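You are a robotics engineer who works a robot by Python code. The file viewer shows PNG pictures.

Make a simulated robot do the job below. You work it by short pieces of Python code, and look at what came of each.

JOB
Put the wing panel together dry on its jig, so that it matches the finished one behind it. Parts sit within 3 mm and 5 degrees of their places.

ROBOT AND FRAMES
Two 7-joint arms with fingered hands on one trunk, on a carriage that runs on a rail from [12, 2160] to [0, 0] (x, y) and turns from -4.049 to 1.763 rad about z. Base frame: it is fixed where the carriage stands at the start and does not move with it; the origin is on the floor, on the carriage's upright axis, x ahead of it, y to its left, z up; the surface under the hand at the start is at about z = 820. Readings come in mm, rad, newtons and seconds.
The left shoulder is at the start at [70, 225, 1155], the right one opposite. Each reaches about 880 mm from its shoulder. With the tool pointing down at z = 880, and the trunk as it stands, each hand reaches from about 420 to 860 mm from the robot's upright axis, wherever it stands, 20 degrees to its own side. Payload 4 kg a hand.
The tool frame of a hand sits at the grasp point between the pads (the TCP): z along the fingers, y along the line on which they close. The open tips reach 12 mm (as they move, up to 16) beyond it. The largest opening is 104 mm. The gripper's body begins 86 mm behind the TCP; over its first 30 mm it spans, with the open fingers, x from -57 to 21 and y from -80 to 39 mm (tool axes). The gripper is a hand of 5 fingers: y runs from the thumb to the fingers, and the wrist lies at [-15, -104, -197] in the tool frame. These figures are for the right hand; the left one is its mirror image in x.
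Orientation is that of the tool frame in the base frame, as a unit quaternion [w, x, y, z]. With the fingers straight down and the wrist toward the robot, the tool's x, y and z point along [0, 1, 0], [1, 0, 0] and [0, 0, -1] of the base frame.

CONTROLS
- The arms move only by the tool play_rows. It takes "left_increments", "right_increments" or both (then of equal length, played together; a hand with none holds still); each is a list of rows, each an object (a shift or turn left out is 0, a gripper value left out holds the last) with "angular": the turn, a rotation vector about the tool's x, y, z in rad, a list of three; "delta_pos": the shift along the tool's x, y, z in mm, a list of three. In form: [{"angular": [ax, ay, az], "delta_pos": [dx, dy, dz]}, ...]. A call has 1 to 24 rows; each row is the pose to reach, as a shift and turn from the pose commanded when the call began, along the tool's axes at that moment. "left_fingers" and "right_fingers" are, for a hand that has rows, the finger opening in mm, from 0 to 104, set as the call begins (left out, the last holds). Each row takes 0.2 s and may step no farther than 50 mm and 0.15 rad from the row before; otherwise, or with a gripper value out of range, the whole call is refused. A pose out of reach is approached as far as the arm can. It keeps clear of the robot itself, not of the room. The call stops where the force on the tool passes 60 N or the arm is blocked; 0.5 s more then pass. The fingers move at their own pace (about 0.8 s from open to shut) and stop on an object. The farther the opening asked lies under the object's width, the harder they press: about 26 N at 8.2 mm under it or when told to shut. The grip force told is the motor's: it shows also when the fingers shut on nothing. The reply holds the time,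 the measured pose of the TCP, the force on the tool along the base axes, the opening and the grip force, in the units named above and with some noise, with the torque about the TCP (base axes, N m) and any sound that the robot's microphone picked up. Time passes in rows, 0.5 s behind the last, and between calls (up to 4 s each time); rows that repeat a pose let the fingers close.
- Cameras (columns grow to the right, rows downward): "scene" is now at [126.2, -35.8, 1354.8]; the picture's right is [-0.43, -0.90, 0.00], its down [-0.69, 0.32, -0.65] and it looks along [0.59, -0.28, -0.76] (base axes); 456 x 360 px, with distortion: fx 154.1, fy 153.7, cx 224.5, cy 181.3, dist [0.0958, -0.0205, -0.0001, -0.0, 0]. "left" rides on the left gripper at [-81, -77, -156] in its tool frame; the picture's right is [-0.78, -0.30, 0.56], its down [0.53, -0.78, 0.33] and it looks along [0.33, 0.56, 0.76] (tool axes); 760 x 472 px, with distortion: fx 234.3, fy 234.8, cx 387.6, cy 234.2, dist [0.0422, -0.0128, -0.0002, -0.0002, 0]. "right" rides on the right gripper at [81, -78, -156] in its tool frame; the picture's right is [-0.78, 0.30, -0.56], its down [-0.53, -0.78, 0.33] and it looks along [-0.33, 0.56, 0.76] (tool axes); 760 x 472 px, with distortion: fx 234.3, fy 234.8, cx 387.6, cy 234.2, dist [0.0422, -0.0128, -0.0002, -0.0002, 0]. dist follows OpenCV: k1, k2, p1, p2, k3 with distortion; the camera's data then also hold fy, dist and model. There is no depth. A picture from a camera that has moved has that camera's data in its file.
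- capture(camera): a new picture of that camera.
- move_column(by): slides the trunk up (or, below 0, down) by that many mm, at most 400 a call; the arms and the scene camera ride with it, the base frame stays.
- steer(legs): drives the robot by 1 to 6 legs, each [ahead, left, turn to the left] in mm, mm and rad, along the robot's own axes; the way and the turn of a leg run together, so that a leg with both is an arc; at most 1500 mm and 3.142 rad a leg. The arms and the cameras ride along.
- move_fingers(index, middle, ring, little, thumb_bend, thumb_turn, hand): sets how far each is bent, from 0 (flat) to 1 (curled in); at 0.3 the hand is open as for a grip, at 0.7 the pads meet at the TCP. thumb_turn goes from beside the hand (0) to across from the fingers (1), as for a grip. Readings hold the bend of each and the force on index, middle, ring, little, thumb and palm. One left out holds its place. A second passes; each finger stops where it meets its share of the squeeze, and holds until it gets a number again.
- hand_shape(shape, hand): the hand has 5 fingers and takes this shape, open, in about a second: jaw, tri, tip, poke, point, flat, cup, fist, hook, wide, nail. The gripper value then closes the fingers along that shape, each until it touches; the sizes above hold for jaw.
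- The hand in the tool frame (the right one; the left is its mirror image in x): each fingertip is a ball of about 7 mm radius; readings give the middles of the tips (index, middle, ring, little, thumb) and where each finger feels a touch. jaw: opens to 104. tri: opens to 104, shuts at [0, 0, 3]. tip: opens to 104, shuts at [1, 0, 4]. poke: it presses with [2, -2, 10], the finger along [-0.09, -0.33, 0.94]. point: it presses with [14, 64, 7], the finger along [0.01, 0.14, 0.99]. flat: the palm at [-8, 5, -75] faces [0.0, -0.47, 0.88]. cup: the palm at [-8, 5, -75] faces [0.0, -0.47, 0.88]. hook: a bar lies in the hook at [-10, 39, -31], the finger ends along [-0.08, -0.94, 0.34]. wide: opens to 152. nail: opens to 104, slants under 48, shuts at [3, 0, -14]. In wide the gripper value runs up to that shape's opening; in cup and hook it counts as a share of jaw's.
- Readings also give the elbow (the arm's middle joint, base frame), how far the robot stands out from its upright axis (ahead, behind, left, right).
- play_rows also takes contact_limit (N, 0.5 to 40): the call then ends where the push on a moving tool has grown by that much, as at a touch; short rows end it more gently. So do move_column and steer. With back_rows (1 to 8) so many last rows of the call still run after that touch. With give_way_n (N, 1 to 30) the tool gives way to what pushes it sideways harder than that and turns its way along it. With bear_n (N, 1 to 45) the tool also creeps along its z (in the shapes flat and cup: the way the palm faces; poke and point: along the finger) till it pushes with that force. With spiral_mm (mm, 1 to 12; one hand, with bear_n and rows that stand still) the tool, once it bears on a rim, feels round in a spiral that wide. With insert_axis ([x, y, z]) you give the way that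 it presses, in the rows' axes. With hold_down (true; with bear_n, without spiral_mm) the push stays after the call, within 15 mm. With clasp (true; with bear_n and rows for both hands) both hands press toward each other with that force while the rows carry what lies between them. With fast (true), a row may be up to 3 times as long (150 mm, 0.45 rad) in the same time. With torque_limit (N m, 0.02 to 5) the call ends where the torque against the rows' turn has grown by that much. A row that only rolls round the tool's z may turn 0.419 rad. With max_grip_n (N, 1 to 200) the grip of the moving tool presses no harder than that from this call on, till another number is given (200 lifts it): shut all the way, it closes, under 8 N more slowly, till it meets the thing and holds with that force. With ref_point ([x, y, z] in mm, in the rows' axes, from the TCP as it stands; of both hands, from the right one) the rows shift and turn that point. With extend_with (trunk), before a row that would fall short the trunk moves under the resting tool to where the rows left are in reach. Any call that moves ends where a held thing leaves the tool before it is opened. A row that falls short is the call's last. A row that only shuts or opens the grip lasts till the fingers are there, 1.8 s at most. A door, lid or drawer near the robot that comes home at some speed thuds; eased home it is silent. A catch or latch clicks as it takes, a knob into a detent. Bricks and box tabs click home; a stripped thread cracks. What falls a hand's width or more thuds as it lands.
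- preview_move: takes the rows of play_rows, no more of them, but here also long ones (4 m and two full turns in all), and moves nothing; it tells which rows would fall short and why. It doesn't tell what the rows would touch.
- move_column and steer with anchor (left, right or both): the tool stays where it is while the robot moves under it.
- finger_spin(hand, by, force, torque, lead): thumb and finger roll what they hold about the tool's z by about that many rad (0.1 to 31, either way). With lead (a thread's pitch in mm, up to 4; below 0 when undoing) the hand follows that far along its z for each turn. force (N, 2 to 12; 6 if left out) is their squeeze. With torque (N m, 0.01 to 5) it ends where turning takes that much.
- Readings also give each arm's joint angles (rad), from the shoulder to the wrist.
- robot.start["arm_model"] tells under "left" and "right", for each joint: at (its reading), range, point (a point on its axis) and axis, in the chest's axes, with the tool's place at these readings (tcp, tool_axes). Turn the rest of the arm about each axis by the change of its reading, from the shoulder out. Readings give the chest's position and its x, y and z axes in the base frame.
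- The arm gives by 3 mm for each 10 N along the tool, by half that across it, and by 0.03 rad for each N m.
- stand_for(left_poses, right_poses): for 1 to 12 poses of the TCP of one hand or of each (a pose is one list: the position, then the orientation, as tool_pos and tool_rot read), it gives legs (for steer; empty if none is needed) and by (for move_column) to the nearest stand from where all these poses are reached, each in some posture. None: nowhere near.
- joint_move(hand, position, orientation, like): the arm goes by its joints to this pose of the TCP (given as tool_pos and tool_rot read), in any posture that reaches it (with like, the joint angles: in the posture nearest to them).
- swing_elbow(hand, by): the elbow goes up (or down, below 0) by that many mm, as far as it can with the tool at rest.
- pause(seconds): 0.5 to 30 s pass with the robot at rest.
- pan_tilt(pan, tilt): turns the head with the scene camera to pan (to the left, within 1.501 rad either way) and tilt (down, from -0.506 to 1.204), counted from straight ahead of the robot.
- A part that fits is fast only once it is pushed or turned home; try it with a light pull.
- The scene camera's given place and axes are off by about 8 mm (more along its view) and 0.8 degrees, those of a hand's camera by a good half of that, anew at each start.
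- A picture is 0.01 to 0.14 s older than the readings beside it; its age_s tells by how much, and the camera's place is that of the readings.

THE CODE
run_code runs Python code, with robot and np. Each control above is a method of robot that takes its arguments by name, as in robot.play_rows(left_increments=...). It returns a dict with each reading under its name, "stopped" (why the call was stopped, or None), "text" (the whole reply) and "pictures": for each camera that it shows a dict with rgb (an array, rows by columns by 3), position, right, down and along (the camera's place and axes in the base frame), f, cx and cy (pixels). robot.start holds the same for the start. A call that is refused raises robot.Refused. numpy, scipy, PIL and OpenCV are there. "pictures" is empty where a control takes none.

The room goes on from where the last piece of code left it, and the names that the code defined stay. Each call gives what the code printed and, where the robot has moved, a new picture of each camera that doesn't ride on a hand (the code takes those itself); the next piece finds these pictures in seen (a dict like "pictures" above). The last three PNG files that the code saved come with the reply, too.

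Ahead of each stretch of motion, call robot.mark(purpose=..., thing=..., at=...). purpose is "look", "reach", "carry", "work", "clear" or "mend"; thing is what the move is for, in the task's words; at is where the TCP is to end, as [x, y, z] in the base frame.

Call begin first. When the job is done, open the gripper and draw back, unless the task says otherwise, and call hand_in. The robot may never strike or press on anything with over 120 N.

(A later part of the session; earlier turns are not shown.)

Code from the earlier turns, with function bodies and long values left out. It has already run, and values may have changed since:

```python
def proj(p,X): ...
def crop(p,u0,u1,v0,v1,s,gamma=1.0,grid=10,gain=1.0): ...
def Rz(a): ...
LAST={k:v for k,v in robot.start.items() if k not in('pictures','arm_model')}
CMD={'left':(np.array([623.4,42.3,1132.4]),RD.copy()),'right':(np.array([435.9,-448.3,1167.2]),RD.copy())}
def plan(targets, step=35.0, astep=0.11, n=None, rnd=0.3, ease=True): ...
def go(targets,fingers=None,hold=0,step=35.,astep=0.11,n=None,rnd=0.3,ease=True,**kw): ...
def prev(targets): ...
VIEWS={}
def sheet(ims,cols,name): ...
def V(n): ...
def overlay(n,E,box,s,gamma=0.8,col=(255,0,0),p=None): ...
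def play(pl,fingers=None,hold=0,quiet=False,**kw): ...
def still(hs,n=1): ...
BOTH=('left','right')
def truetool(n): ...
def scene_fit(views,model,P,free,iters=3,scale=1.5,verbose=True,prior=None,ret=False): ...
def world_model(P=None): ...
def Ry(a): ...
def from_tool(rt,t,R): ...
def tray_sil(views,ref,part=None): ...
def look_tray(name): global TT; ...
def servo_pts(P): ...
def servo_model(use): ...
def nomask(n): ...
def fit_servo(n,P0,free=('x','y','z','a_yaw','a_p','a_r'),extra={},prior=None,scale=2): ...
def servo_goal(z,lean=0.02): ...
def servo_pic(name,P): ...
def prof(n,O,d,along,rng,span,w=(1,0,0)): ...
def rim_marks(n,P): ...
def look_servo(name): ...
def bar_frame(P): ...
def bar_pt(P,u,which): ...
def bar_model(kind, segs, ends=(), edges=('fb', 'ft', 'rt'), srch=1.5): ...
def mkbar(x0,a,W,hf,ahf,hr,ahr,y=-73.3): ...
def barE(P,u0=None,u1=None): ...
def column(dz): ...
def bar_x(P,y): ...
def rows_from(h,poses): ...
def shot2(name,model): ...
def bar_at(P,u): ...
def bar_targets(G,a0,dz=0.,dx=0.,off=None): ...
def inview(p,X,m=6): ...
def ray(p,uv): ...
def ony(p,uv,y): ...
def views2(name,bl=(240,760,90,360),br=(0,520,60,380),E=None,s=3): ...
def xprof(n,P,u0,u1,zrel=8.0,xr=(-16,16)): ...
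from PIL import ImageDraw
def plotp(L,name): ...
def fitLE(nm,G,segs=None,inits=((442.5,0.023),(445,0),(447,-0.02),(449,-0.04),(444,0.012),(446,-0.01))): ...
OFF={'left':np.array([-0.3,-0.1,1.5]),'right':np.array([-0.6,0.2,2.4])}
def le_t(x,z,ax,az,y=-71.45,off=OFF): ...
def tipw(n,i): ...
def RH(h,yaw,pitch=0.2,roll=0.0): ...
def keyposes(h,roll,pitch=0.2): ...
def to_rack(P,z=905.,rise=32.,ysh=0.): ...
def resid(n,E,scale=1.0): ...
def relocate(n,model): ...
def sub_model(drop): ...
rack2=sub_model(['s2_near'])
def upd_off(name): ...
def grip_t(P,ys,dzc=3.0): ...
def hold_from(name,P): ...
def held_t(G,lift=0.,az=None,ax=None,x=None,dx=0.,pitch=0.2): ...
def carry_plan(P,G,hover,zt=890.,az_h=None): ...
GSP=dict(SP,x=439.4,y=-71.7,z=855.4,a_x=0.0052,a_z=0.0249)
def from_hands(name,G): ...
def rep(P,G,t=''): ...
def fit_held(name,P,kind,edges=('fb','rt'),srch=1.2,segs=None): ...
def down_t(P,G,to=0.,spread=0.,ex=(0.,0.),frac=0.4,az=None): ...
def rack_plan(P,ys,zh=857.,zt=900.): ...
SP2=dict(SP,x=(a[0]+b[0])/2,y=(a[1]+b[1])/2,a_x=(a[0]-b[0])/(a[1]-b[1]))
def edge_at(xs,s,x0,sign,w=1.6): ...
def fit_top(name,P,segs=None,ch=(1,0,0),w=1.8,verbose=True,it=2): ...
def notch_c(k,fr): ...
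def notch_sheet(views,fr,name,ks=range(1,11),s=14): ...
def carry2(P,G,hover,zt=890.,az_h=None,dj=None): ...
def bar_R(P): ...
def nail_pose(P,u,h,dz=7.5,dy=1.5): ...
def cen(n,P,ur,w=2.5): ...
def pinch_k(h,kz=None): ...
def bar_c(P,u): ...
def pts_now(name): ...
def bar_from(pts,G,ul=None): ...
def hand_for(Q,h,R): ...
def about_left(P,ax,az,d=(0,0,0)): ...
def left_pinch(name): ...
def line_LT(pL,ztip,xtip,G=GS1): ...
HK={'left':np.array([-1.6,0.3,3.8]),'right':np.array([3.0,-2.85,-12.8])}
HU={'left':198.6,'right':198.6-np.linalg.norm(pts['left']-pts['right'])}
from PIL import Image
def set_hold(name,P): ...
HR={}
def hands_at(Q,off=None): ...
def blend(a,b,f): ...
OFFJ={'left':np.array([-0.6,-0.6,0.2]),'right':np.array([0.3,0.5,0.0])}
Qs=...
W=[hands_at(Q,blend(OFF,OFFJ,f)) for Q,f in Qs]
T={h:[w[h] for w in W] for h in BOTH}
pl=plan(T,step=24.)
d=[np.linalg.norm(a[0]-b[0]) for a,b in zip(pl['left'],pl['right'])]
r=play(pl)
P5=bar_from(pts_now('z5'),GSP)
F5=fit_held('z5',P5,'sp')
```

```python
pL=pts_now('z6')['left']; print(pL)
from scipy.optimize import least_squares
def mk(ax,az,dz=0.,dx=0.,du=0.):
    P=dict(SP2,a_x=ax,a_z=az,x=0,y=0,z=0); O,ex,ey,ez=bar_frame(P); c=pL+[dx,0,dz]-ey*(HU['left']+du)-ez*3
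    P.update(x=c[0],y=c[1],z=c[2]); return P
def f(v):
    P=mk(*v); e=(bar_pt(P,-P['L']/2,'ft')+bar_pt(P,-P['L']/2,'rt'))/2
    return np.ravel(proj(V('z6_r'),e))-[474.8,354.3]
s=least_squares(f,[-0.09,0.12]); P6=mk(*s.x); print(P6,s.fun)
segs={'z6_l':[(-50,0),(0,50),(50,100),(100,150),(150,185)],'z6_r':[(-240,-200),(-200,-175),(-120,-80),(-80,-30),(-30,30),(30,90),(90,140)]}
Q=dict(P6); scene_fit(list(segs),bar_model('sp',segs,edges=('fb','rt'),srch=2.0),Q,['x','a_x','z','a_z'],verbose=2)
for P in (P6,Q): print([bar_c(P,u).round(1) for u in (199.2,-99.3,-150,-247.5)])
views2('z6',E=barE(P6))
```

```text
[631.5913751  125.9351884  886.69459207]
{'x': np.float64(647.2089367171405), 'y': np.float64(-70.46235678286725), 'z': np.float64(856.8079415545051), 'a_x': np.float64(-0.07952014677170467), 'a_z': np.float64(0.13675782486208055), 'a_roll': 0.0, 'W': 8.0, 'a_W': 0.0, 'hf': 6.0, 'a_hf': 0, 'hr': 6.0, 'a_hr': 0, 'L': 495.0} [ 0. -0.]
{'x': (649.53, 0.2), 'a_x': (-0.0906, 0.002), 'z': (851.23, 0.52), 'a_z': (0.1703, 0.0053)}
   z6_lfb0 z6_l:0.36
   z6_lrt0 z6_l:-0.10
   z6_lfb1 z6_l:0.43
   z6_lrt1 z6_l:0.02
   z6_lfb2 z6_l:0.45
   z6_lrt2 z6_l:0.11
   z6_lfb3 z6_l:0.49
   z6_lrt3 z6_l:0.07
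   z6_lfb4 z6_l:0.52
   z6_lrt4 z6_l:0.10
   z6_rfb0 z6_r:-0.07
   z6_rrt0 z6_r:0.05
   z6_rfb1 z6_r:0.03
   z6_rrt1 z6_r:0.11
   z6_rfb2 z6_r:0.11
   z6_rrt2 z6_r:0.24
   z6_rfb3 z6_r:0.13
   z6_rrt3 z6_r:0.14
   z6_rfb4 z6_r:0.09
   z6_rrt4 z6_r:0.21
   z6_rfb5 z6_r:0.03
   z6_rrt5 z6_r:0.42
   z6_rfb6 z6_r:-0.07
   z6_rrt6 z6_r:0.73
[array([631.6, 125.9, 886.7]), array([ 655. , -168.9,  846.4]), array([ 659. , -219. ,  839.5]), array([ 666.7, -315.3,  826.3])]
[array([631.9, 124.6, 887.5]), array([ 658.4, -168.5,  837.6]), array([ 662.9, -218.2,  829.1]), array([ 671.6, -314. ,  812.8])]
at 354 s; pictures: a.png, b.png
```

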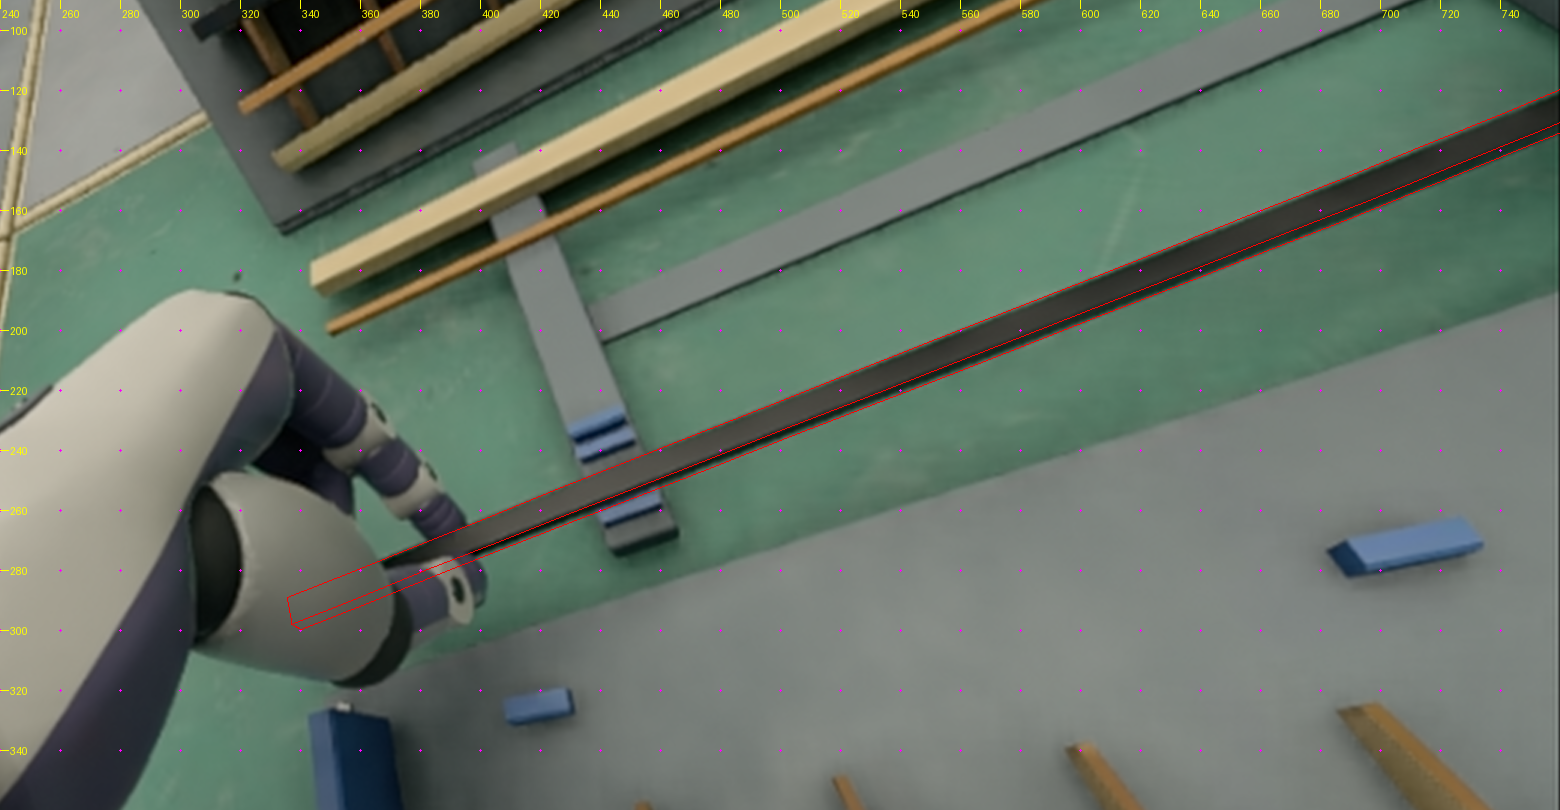

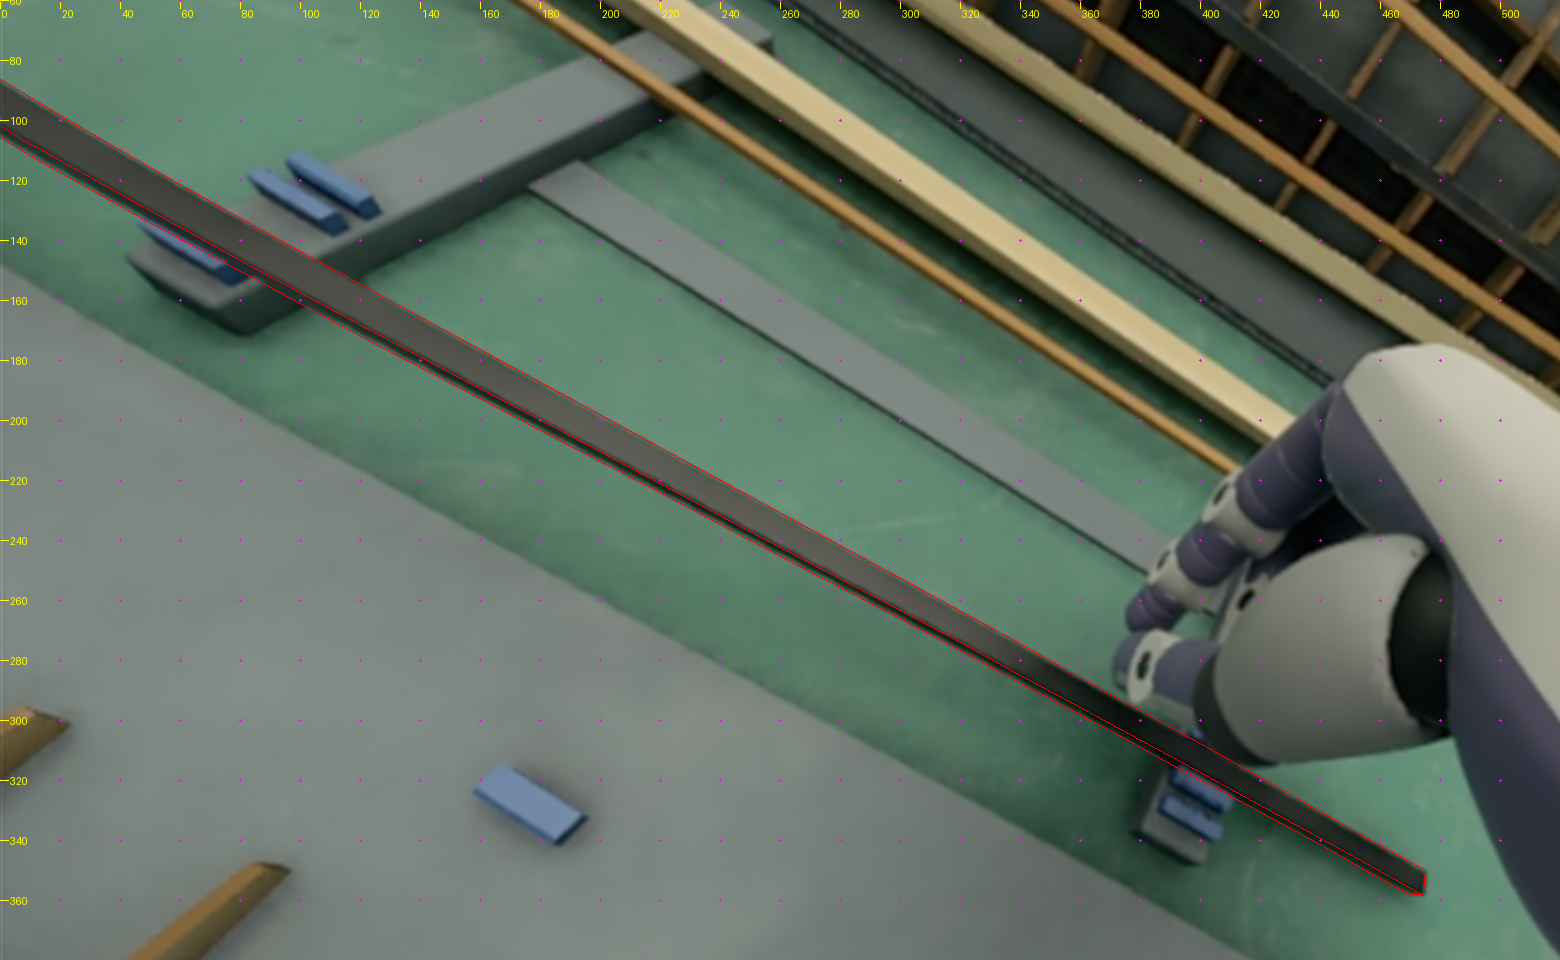

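```python
E=barE(SP2)
def tipdots(n,im,box,s):
    d=ImageDraw.Draw(im); t,R=truetool(n); p=V(n)
    for i in (0,4):
        c=t+R@VIEWS[n]['tips'][i]; uv=(np.ravel(proj(p,c))-[box[0],box[2]])*s; rr=6.5*p['f']/np.linalg.norm(c-p['position'])*s
        d.ellipse([uv[0]-rr,uv[1]-rr,uv[0]+rr,uv[1]+rr],outline=(0,255,255))
    return im
ims=[]
for nm in ('z3','z4'):
    bl=(360,420,240,305); br=(355,415,240,305)
    a=tipdots(nm+'_l',overlay(nm+'_l',E,bl,12),bl,12); b=tipdots(nm+'_r',overlay(nm+'_r',E,br,12),br,12)
    ims+= [a,b.transpose(Image.FLIP_LEFT_RIGHT)]
sheet(ims,2,'a.png')
```

```text
at 354 s; pictures: a.png
```

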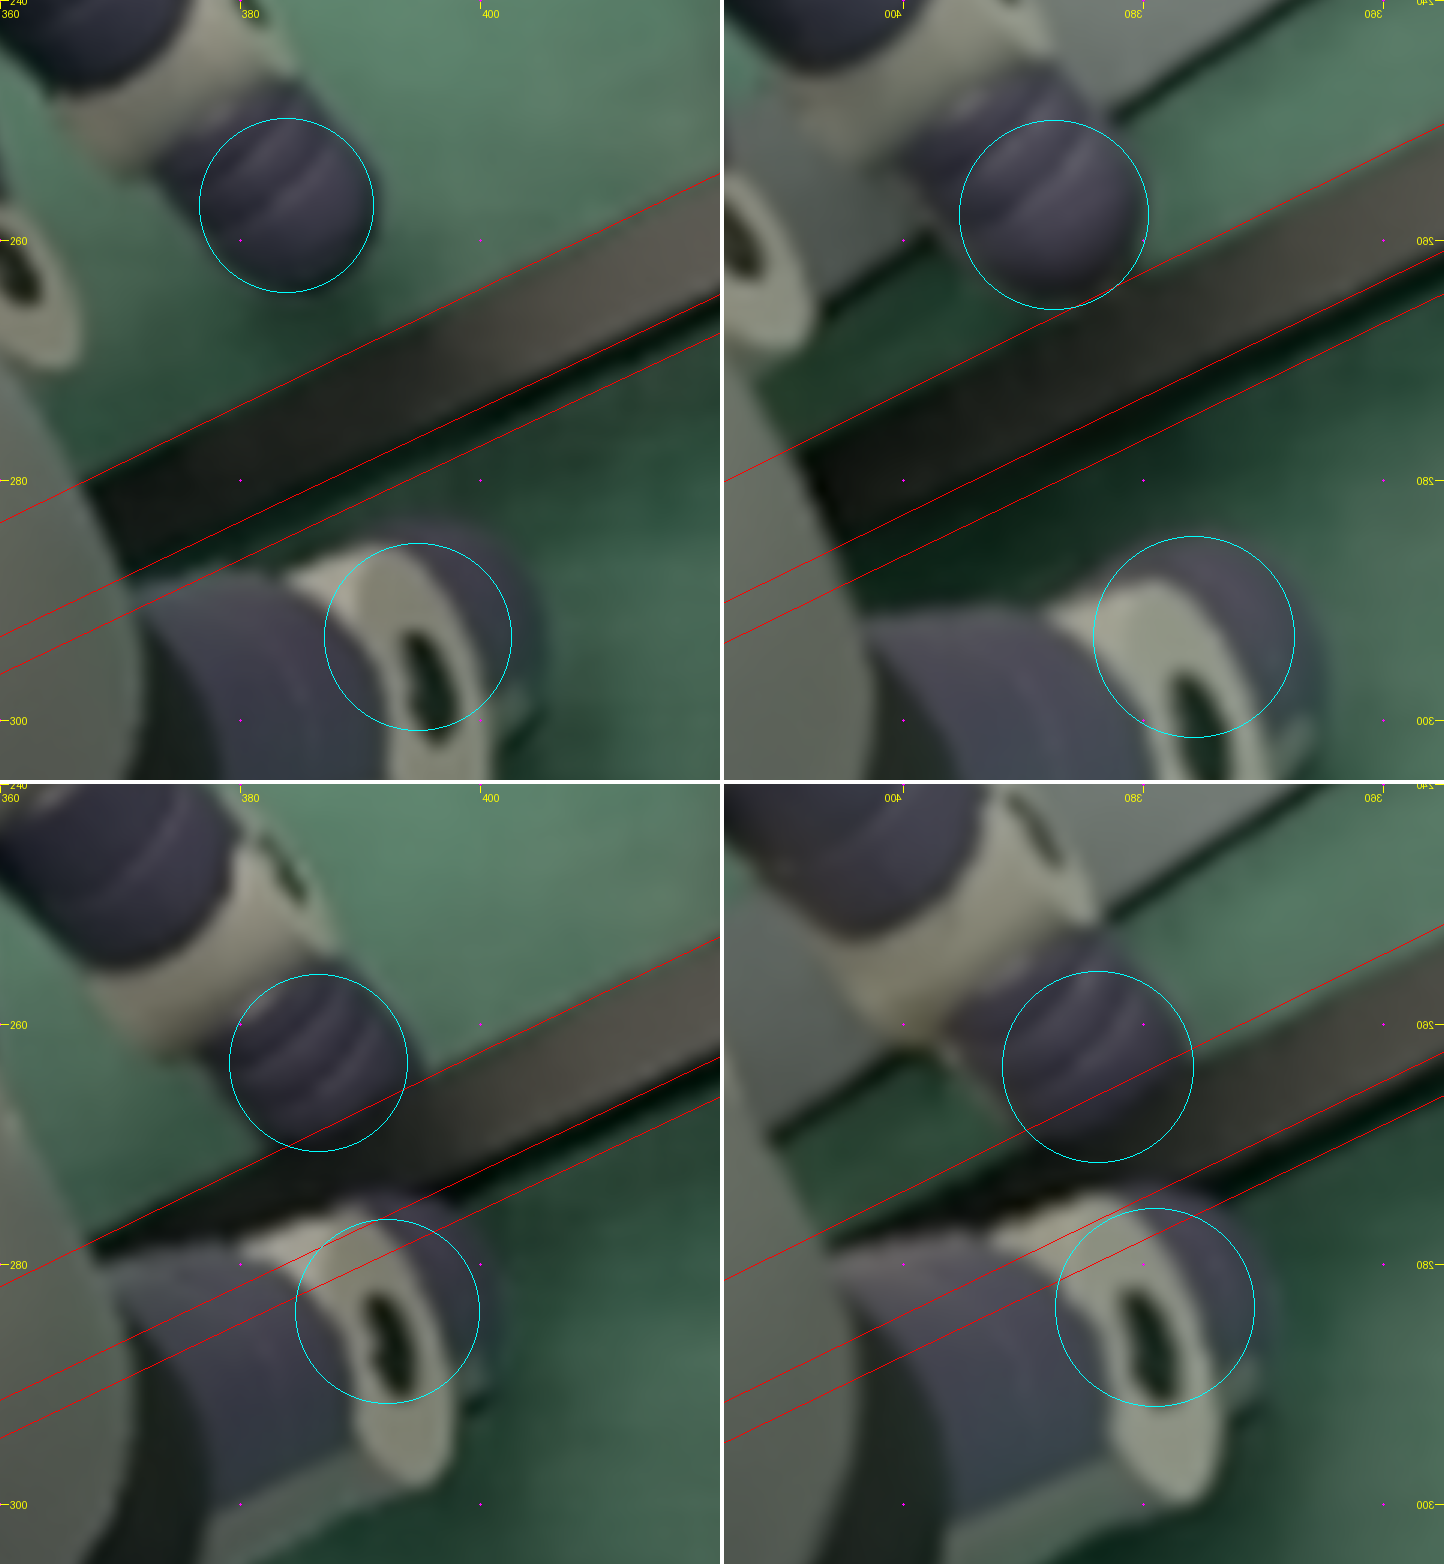

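```python
P6=mk(P6['a_x'],0.1355)
upd_off('z6'); print(OFF)
OFF['right']=np.array([-0.6,-0.4,0.9])
Rr=RH('right',-P6['a_x'],0.27)
KR=np.array([1.2,0.,1.2])      # tool point that is to lie on the spar's centre line
tgt=bar_c(P6,-100.)-Rr@KR; print(tgt,bar_c(P6,-100.))
T={'right':[(tgt-OFF['right']+[1,-1,20],Rr),(tgt-OFF['right'],Rr)]}
pl=plan(T,n=7); prev(pl)
robot.mark(purpose='mend',thing='spar',at=[float(v) for v in tgt])
r=play(pl,fingers={'right':24})
shot2('z7',rack2)
print(truetool('z7_r')[0]-tgt, r['right_fingertips'][0],r['right_fingertips'][4])
E=barE(P6); br=(340,440,235,320)
tipdots('z7_r',overlay('z7_r',E,br,12),br,12).save('a.png'); overlay('z7_r',E,(0,520,60,380),3).save('b.png')
```

```text
{'left': array([-2.41626852,  1.39124687,  1.52906677]), 'right': array([-0.69705452, -0.51165807,  1.11319917])}
[ 655.21662282 -171.15933838  847.47417846] [ 655.09932686 -169.68740174  846.63773111]
every row is in reach
right fingertips at the last pose, as now bent (base frame): [[660.0, -169.0, 845.0], [653.0, -194.0, 893.0], [651.0, -211.0, 895.0], [650.0, -224.0, 899.0], [648.0, -172.0, 846.0]]
t 356.2 stopped: None
  right [654.5, -172.5, 849.8] cmd [ 655.8 -170.8  846.6] rot [ 0.    -0.006  0.008] F [0.4, -0.7, -0.3] T [0.02, -0.03, -0.02] gap 25.8 grip 0.0 ff [0.0, 0.0, 0.1, 0.0, 0.0, 0.0]
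  * left_touch [[-0.7, 4.3, 4.2], None, None, None, [1.1, -3.7, 2.8]]
z7 left cam in tool [ -80.2  -77.9 -156.2] cam-cmd [ -81.1  -80.2 -157.7] [0.6764 0.6719 2.507 ]
z7 right cam in tool [  81.9  -77.1 -155.4] cam-cmd [  80.5  -80.  -158.6] [ 0.6761 -0.6804 -2.4993]
z7_l dv [-0.7  1.8 -0.8] [-2.7 -1.   0.4] tool [631.25 126.99 889.89] -cmd [-3.44  1.05  2.25] [ 0.0012 -0.004   0.    ] edges 32 med 0.15
z7_r dv [-1.1  1.   0.8] [-3.   1.5  0.7] tool [ 655.36 -171.62  848.38] -cmd [-0.46 -0.86  1.81] [-0.0009 -0.0115  0.006 ] edges 17 med 0.2
[ 0.14071561 -0.45714581  0.90802717] [1.0, 19.6, 3.9] [0.0, -20.1, 3.1]
at 356 s; pictures: scene, a.png, b.png
```

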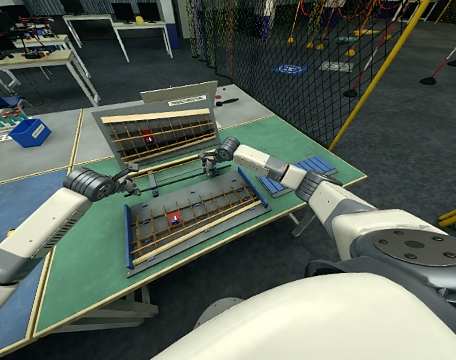

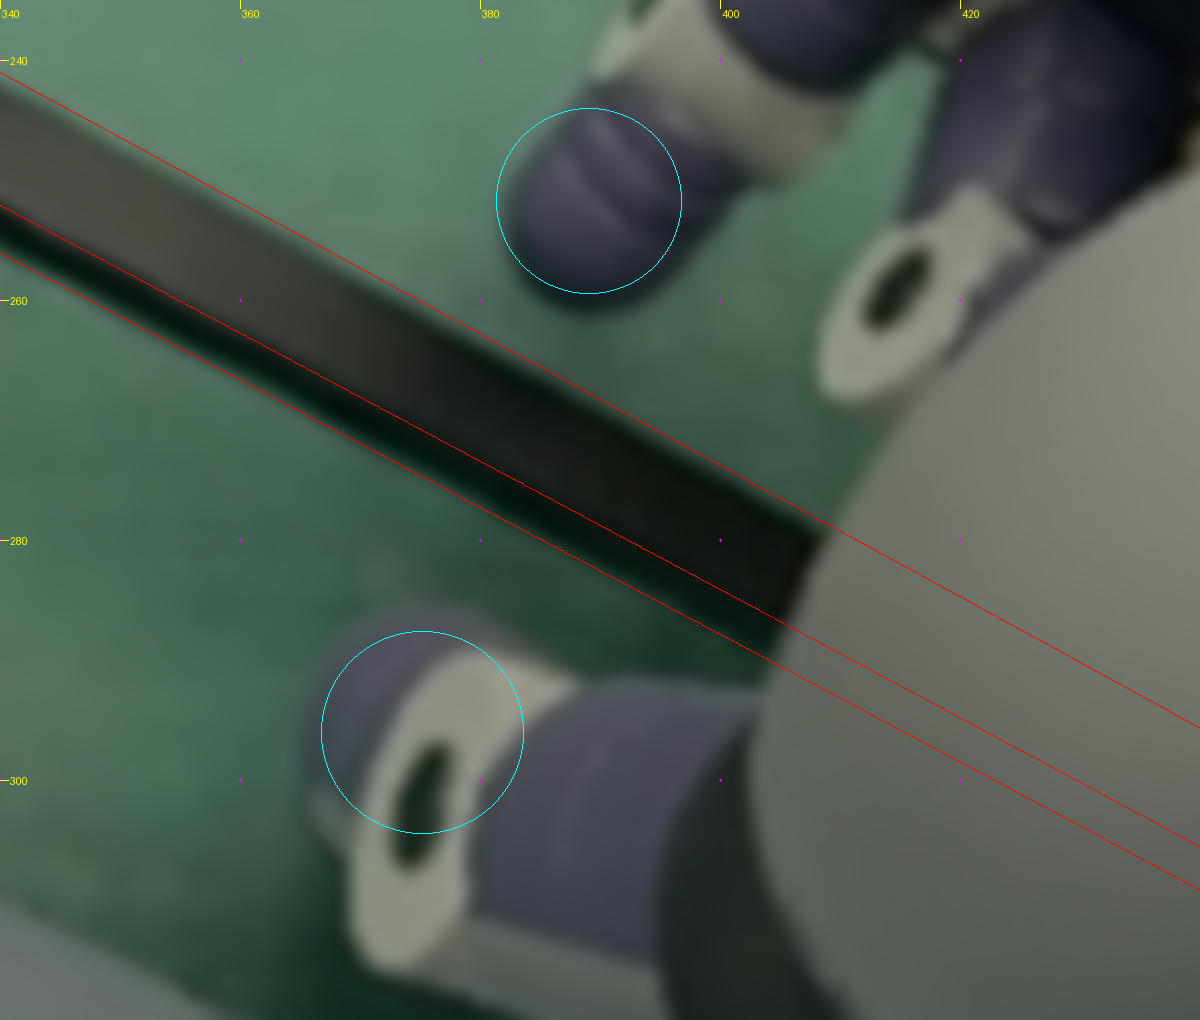

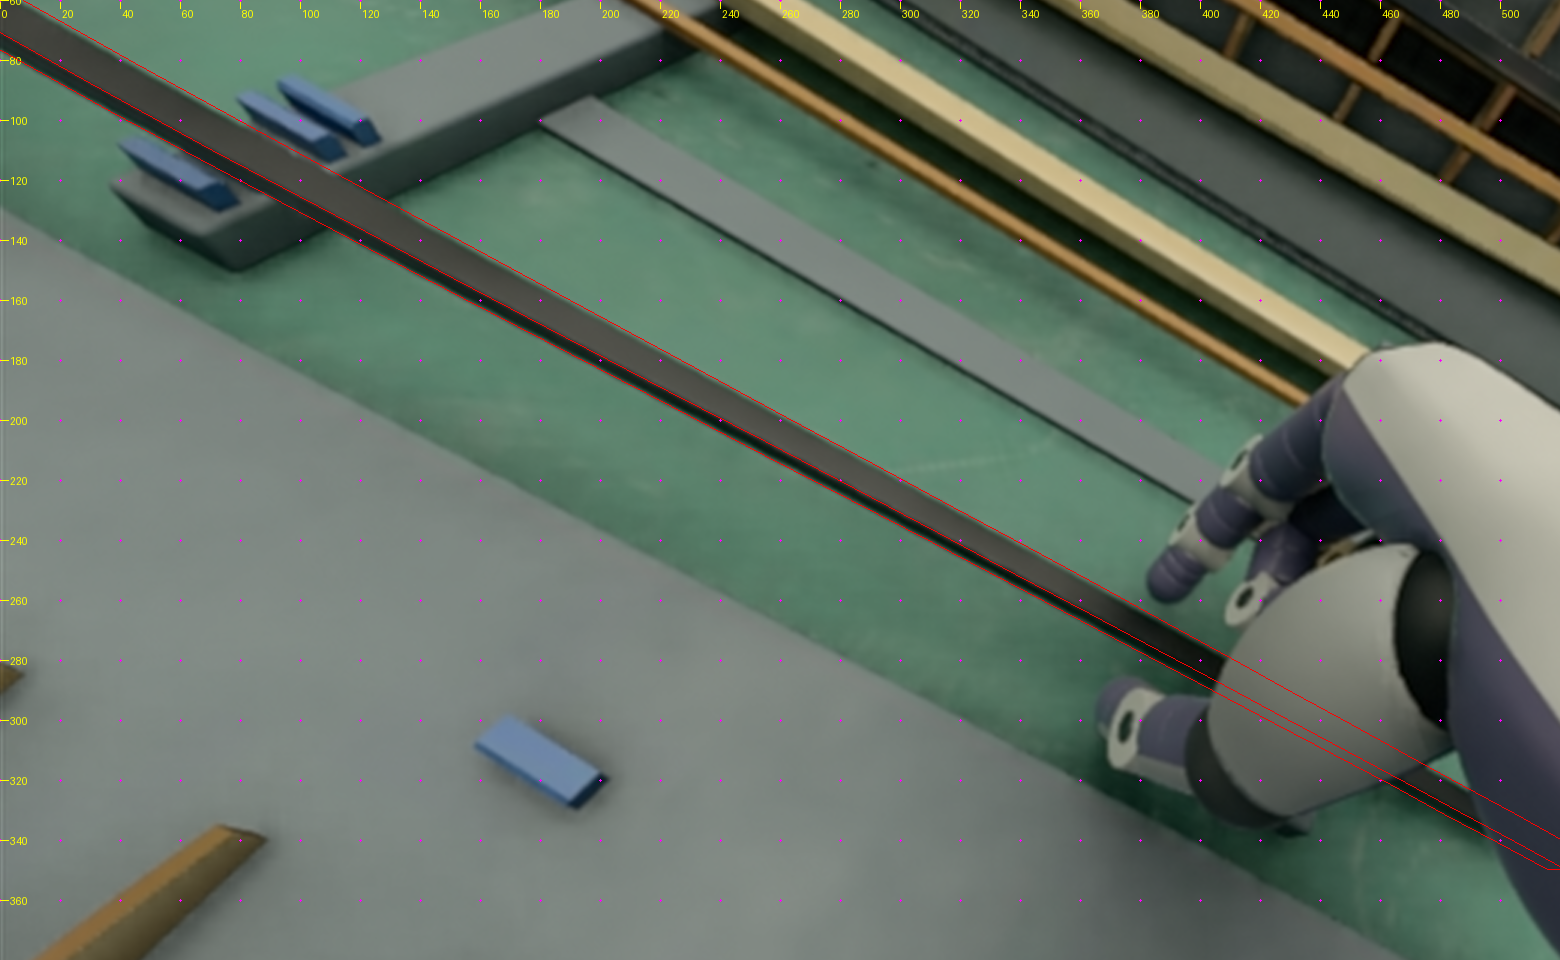

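```python
Rr2=Rz(-0.005)@Ry(0.01)@CMD['right'][1]
r=go({'right':[(CMD['right'][0]+[-0.3,0.3,-1.5],Rr2)]},fingers={'right':16},n=2)
r=play(still(['right'],4),fingers={'right':0},max_grip_n=7.8)
for h in BOTH: print(h,r[h+'_fingertips'][0],r[h+'_fingertips'][4],r.get(h+'_touch'))
shot2('z8',rack2)
print(truetool('z8_r')[0]-tgt)
bl=(360,420,240,305); br=(355,415,240,305)
a=tipdots('z8_l',overlay('z8_l',E,bl,12),bl,12); b=tipdots('z8_r',overlay('z8_r',E,br,12),br,12)
sheet([a,b.transpose(Image.FLIP_LEFT_RIGHT)],2,'a.png')
a=crop(V('z8_r'),*br,12,gamma=0.55); b=crop(V('z4_r'),*br,12,gamma=0.55); sheet([a,b],2,'b.png')
```

```text
t 357.0 stopped: None
  right [655.9, -171.3, 848.2] cmd [ 655.5 -170.5  845.1] rot [ 0.004 -0.01  -0.   ] F [0.6, 0.0, -1.0] T [0.01, -0.01, 0.0] gap 16.3 grip 0.1 ff [0.0, 0.0, 0.0, 0.0, 0.0, 0.1]
  * left_touch [[-1.6, 4.0, 4.3], None, None, None, [-0.5, -4.3, 2.7]]
t 358.8 stopped: None
  right [656.0, -171.2, 848.1] cmd [ 655.5 -170.5  845.1] rot [ 0.004 -0.01  -0.   ] F [0.7, 0.4, -0.6] T [0.01, 0.0, 0.0] gap 3.8 grip 7.6 ff [7.9, 0.1, 0.0, 0.0, 7.2, 0.0]
  * left_mean force [0.22, -0.43, -0.12]
  * left_touch [[-0.3, 3.9, 3.4], None, None, None, [-0.5, -3.7, 3.2]]
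  * right_mean force [0.51, 0.12, -0.15]
  * right_touch [[0.5, 3.9, 3.8], None, None, None, [-0.7, -3.8, 3.3]]
left [-0.7, 9.8, 3.2] [-0.1, -10.3, 3.0] [[-0.3, 3.9, 3.4], None, None, None, [-0.5, -3.7, 3.2]]
right [1.1, 8.9, 4.4] [0.1, -8.7, 3.0] [[0.5, 3.9, 3.8], None, None, None, [-0.7, -3.8, 3.3]]
z8 left cam in tool [ -80.3  -77.9 -156.2] cam-cmd [ -81.2  -80.2 -157.7] [0.6764 0.6716 2.5072]
z8 right cam in tool [  79.1  -78.7 -154.3] cam-cmd [  78.5  -80.  -156.9] [ 0.6732 -0.6859 -2.5015]
z8_l dv [-0.7  1.7 -0.7] [-2.7 -0.9  0.4] tool [631.3  126.9  889.88] -cmd [-3.39  0.96  2.23] [ 0.0013 -0.0037  0.0001] edges 32 med 0.15
z8_r dv [-2.  -0.2 -0.3] [-2.1  0.  -0.5] tool [ 655.36 -171.12  845.89] -cmd [-0.16 -0.66  0.82] [ 0.0023 -0.0142  0.0021] edges 17 med 0.21
[ 0.14213365  0.04117045 -1.5836031 ]
at 359 s; pictures: scene, a.png, b.png
```

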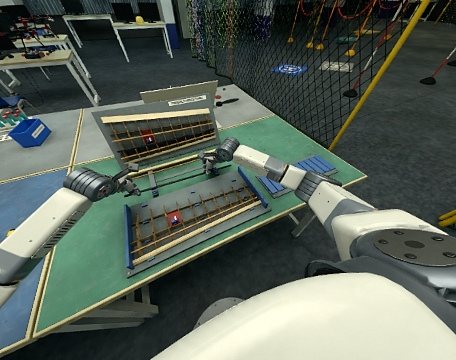

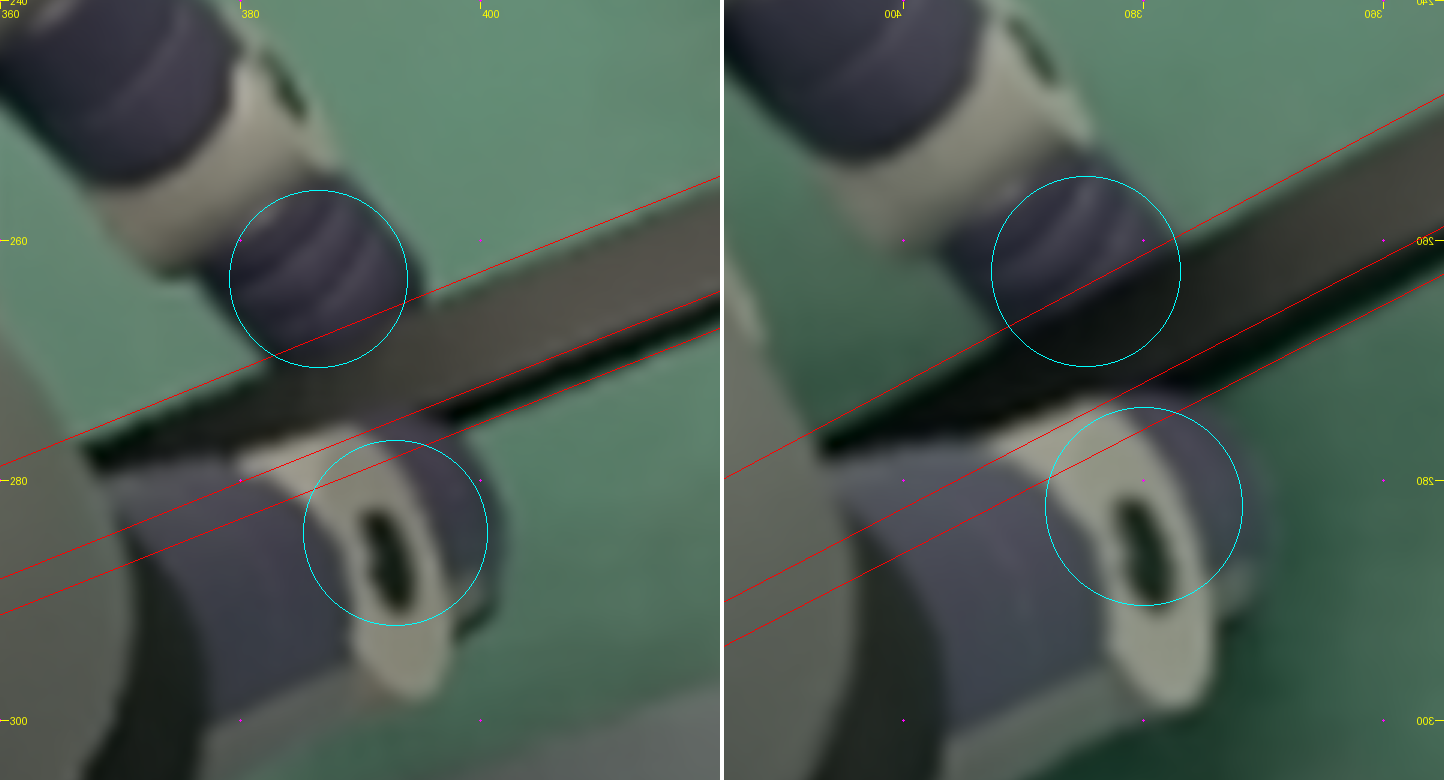

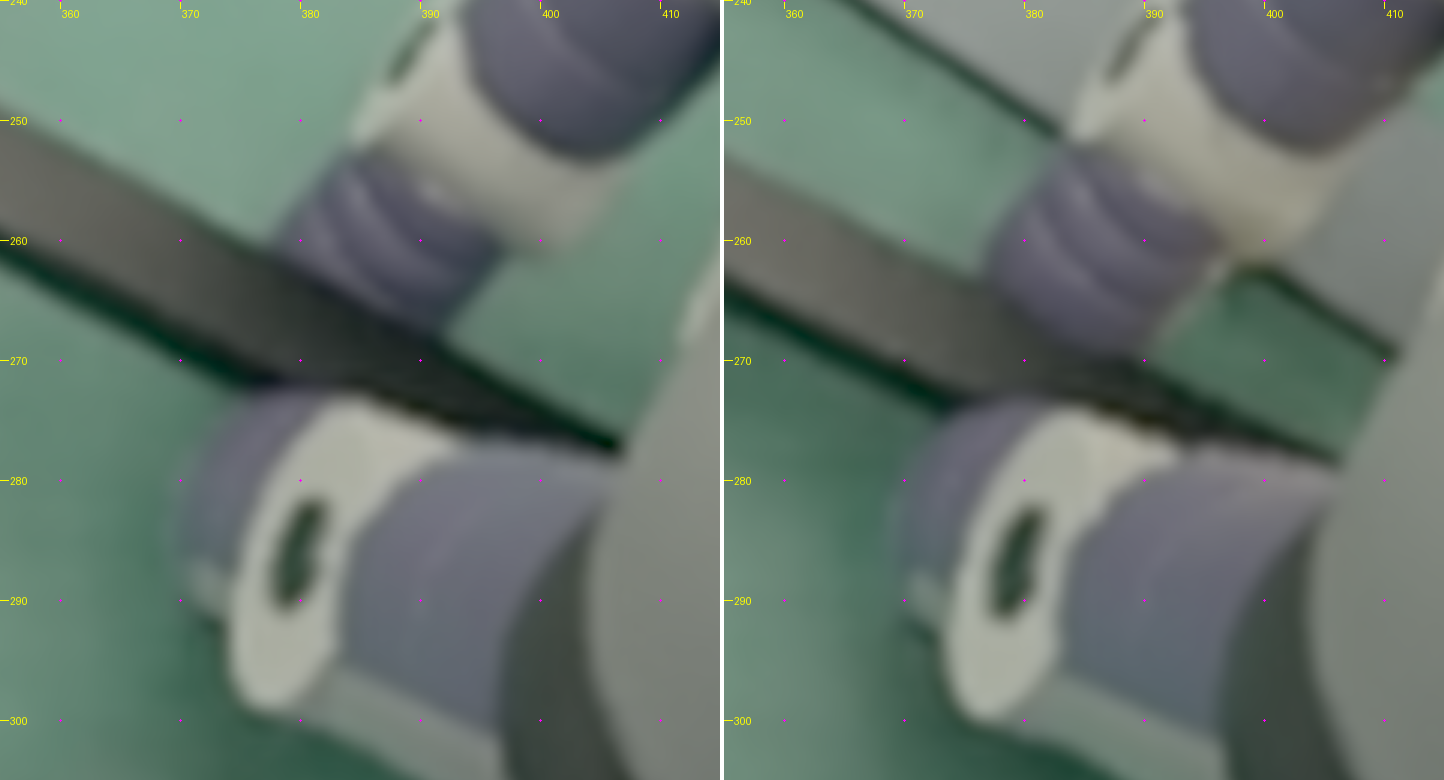

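```python
bl=(365,425,245,300)
sheet([crop(V(n+'_l'),*bl,12,gamma=0.55) for n in ('z4','z6','z7','z8')],2,'a.png')
# hold: right from geometry now, left as before
t,R=truetool('z8_r'); O,ex,ey,ez=bar_frame(P6)
HK['right']=np.array([0.5,0.05,0.8]); HU['right']=float(HU['left']-np.linalg.norm(pts_now('z8')['left']-(t+R@HK['right'])))
upd_off('z8'); print(HU,HK,OFF)
P8=bar_from(pts_now('z8'),GSP); print(P8)
print(LAST['chest position'],LAST['robot x, y, heading'],LAST['left_tool_pos'],CMD['left'][0])
```

```text
{'left': 199.2488792015045, 'right': -100.68367902121923} {'left': array([-0.80631429, -0.81516859,  2.69260267]), 'right': array([0.5 , 0.05, 0.8 ])} {'left': array([-3.39035519,  0.96073047,  2.23208956]), 'right': array([-0.15786635, -0.65882955,  0.8163969 ])}
{'x': np.float64(647.0195175839581), 'y': np.float64(-70.66104920147168), 'z': np.float64(856.430530748374), 'a_x': np.float64(-0.08358678877642123), 'a_z': np.float64(0.1424040954955039), 'a_roll': 0.0, 'W': 8.0, 'a_W': 0.0, 'hf': 6.0, 'a_hf': 0, 'hr': 6.0, 'a_hr': 0, 'L': 495.0}
[-0.4, -0.1, 1196.0] [1.9, -0.3, 0.004] [632.1, 125.5, 889.3] [634.69213721 125.93640655 887.64690827]
at 359 s; pictures: a.png
```

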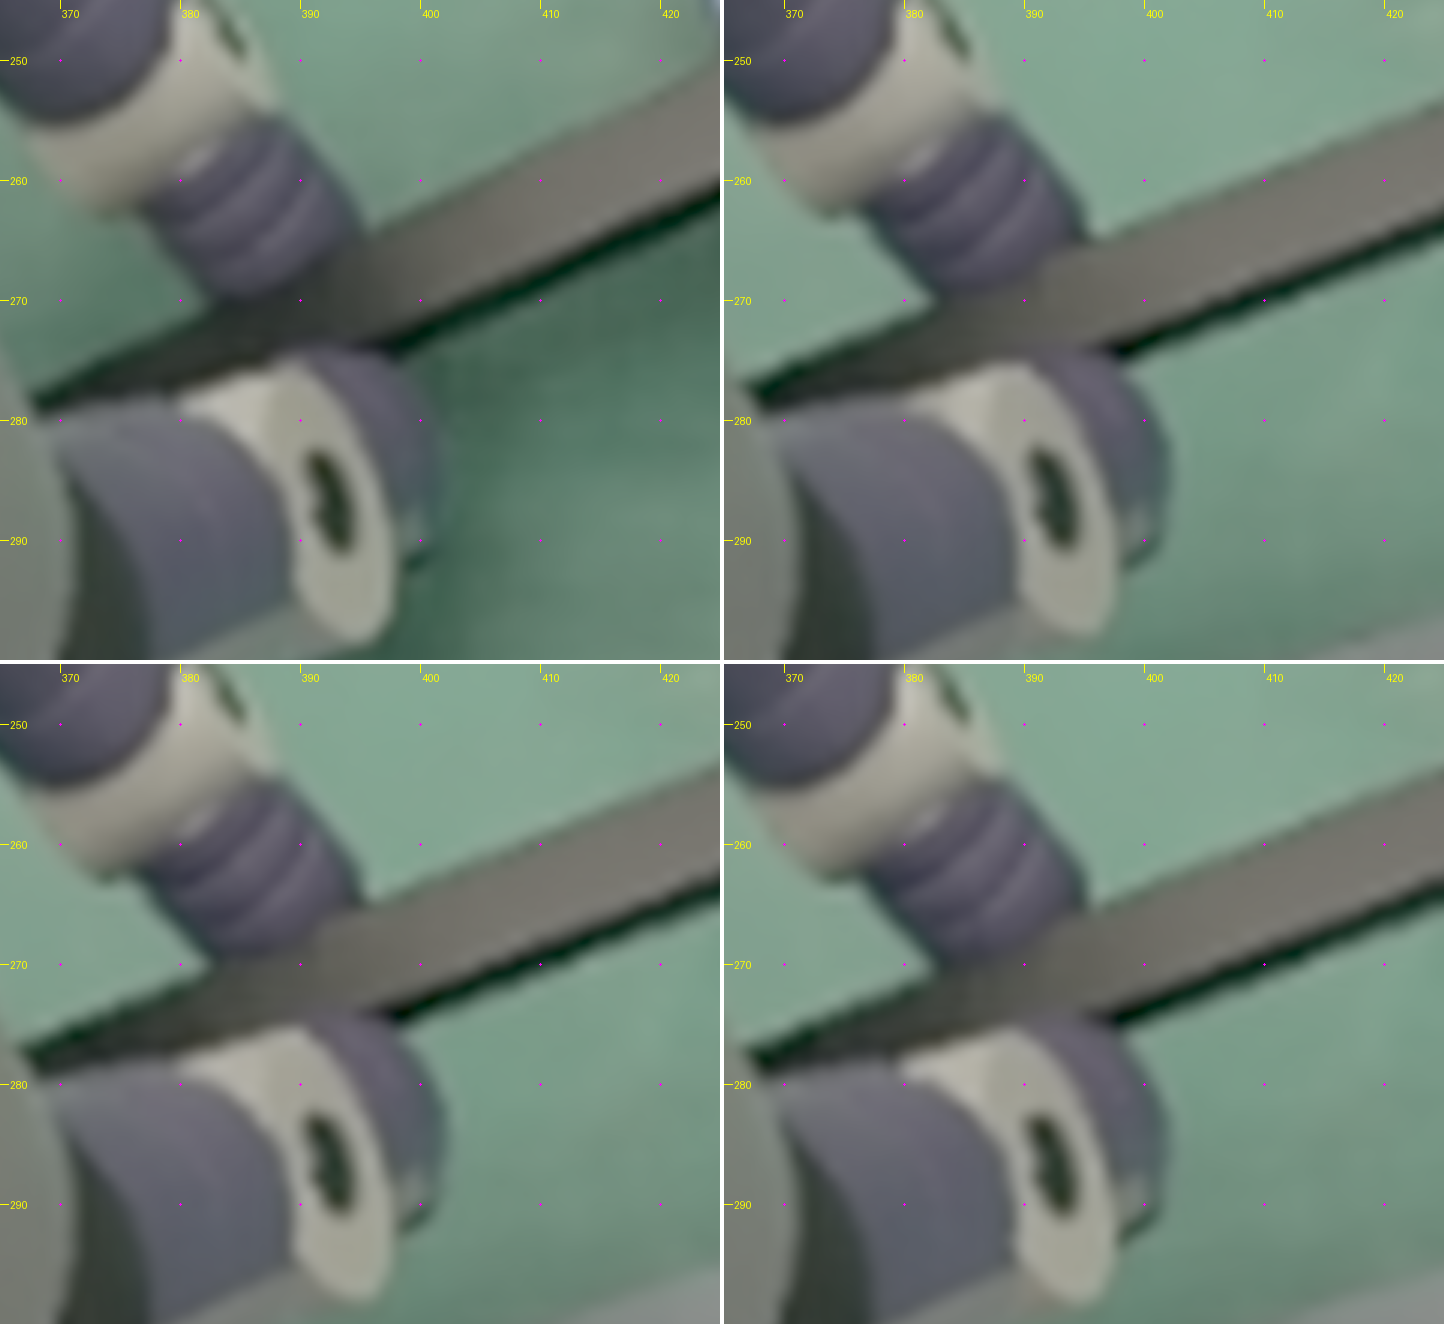

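```python
def rebase(name):
    for h in BOTH:
        t,R=truetool(name+'_'+h[0]); CMD[h]=(t.copy(),R.copy()); OFF[h]=np.zeros(3)
rebase('z8')
def hands2(Q,off,pl_=0.2,pr=0.2,yl=0.0):
    out={}
    for h in BOTH:
        R=RH(h,-Q['a_x']+(yl if h=='left' else 0),pl_ if h=='left' else pr)
        out[h]=(bar_c(Q,HU[h])-R@HK[h]-off[h],R)
    return out
def pivot(P,u,dp=(0,0,0),**kw):
    c=bar_c(P,u)+np.array(dp,float); Q=dict(P,**kw); d=c-bar_c(Q,u); Q.update(x=Q['x']+d[0],y=Q['y']+d[1],z=Q['z']+d[2]); return Q
Z={h:np.zeros(3) for h in BOTH}; DJ={'left':np.array([0.3,-0.3,-0.5]),'right':np.array([1.0,-0.3,0.0])}
Qa=pivot(P8,HU['left'],(0,0,1),a_z=0.075)
Qb=pivot(P8,HU['left'],(-6,0.3,5),a_z=0.012,a_x=-0.075)
W=[hands2(Qa,Z,pr=0.25,yl=0.02),hands2(Qb,Z,pr=0.22,yl=0.02),hands2(dict(GSP,x=GSP['x']+28,z=888.,a_z=0.012),blend(Z,DJ,0.9),yl=0.01),hands2(dict(GSP,z=880.5,a_z=0.018),DJ,yl=0.01)]
T={h:[w[h] for w in W] for h in BOTH}
for h in BOTH: print(CMD[h][0].round(1),[t[0].round(1) for t in T[h]])
pl=plan(T,step=20.); print(len(pl['left']))
d=[np.linalg.norm(a[0]+a[1]@HK['left']-b[0]-b[1]@HK['right']) for a,b in zip(pl['left'],pl['right'])]; print(np.round(d,2))
print(np.round([p[0] for p in pl['right']],1))
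r=prev(pl)
```

```text
[631.3 126.9 889.9] [array([631.3, 126.9, 890.9]), array([625.3, 127.2, 894.9]), array([469. , 129.1, 896.3]), array([440.9, 129.1, 890.1])]
[ 655.4 -171.1  845.9] [array([ 655.5, -173.2,  866.7]), array([ 647.1, -173.9,  889.5]), array([ 465.9, -172.8,  890.5]), array([ 437.8, -172.8,  882.4])]
17
[299.86 299.77 299.84 299.86 299.85 299.77 299.72 299.69 299.68 299.7  299.73 299.79 299.87 299.94 299.94 299.95 299.95]
[[ 655.4 -171.4  848.6]
 [ 655.5 -172.2  856.9]
 [ 654.1 -173.3  870.4]
 [ 647.1 -173.8  886.7]
 [ 630.3 -173.8  889.6]
 [ 611.5 -173.7  889.7]
 [ 592.7 -173.6  889.8]
 [ 573.9 -173.5  889.9]
 [ 555.1 -173.4  890. ]
 [ 536.3 -173.2  890.1]
 [ 517.5 -173.1  890.2]
 [ 498.7 -173.   890.3]
 [ 479.9 -172.9  890.4]
 [ 461.7 -172.8  889.1]
 [ 448.4 -172.8  885.4]
 [ 440.5 -172.8  883.1]
 [ 437.8 -172.8  882.4]]
every row is in reach
left fingertips at the last pose, as now bent (base frame): [[450.0, 126.0, 887.0], [439.0, 148.0, 946.0], [437.0, 165.0, 949.0], [436.0, 178.0, 953.0], [431.0, 127.0, 888.0]]
right fingertips at the last pose, as now bent (base frame): [[446.0, -172.0, 882.0], [434.0, -192.0, 939.0], [431.0, -211.0, 944.0], [429.0, -222.0, 946.0], [428.0, -173.0, 883.0]]
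at 359 s; pictures: scene
```

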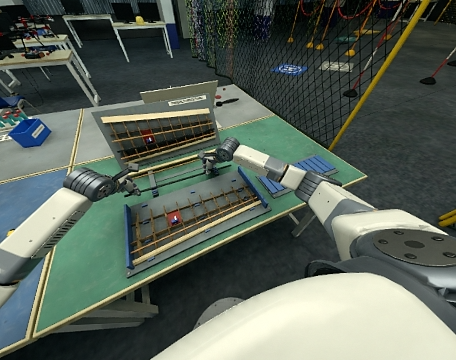

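```python
robot.mark(purpose='carry',thing='spar',at=[438.,-172.8,857.])
r=play(pl)
for h in BOTH: print(h,r[h+'_fingertips'][0],r[h+'_fingertips'][4],r.get(h+'_touch'))
shot2('z9',world_model)
upd_off('z9')
P9=bar_from(pts_now('z9'),GSP); rep(P9,GSP,'hands')
F9=fit_held('z9',P9,'sp'); rep(F9,GSP,'fit')
views2('z9',E=barE(P9))
```

```text
t 362.8 stopped: None
  left [440.5, 129.2, 890.2] cmd [440.9 129.1 890.1] rot [0.003 0.008 0.004] F [-0.4, 2.2, -0.5] T [0.0, 0.01, -0.02] gap 3.1 grip 8.0 ff [7.2, 0.1, 0.0, 0.0, 7.3, 0.0]
  right [437.4, -174.9, 883.9] cmd [ 437.8 -172.8  882.4] rot [-0.003  0.01   0.002] F [-0.6, -1.2, -0.1] T [-0.01, -0.01, -0.01] gap 2.1 grip 7.8 ff [7.5, 0.0, 0.0, 0.1, 7.5, 0.0]
  * left_touch [[-2.1, 3.7, 4.1], None, None, None, [0.7, -3.9, 2.6]]
  * right_touch [[0.8, 3.7, 3.8], None, None, None, [0.7, -3.9, 2.9]]
left [-0.7, 9.8, 3.2] [-0.2, -8.9, 2.9] [[-2.1, 3.7, 4.1], None, None, None, [0.7, -3.9, 2.6]]
right [1.0, 7.9, 3.6] [-0.4, -10.1, 2.8] [[0.8, 3.7, 3.8], None, None, None, [0.7, -3.9, 2.9]]
z9 left cam in tool [ -82.1  -76.6 -155.8] cam-cmd [ -82.9  -75.5 -156.3] [0.6756 0.6609 2.5124]
z9 right cam in tool [  82.2  -79.  -155. ] cam-cmd [  80.9  -77.8 -157.5] [ 0.6736 -0.6574 -2.5061]
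z9_l dv [-0.1  1.1 -1.3] [-0.2  1.4  0. ] tool [440.58 128.26 891.13] -cmd [-0.37 -0.83  1.07] [0.0036 0.0058 0.0044] edges 32 med 0.14
z9_r dv [-0.5 -0.3  0.2] [ 0.  -0.7 -0.6] tool [ 436.91 -173.6   883.1 ] -cmd [-0.91 -0.83  0.72] [-0.0046  0.0079  0.0023] edges 29 med 0.18
hands dx root/tip -0.57 -2.43 dz root/tip 25.2 27.0 dy -0.5
fit dx root/tip -0.00 -3.27 dz root/tip 25.2 27.0 dy -0.5
at 363 s; pictures: scene, a.png, b.png
```

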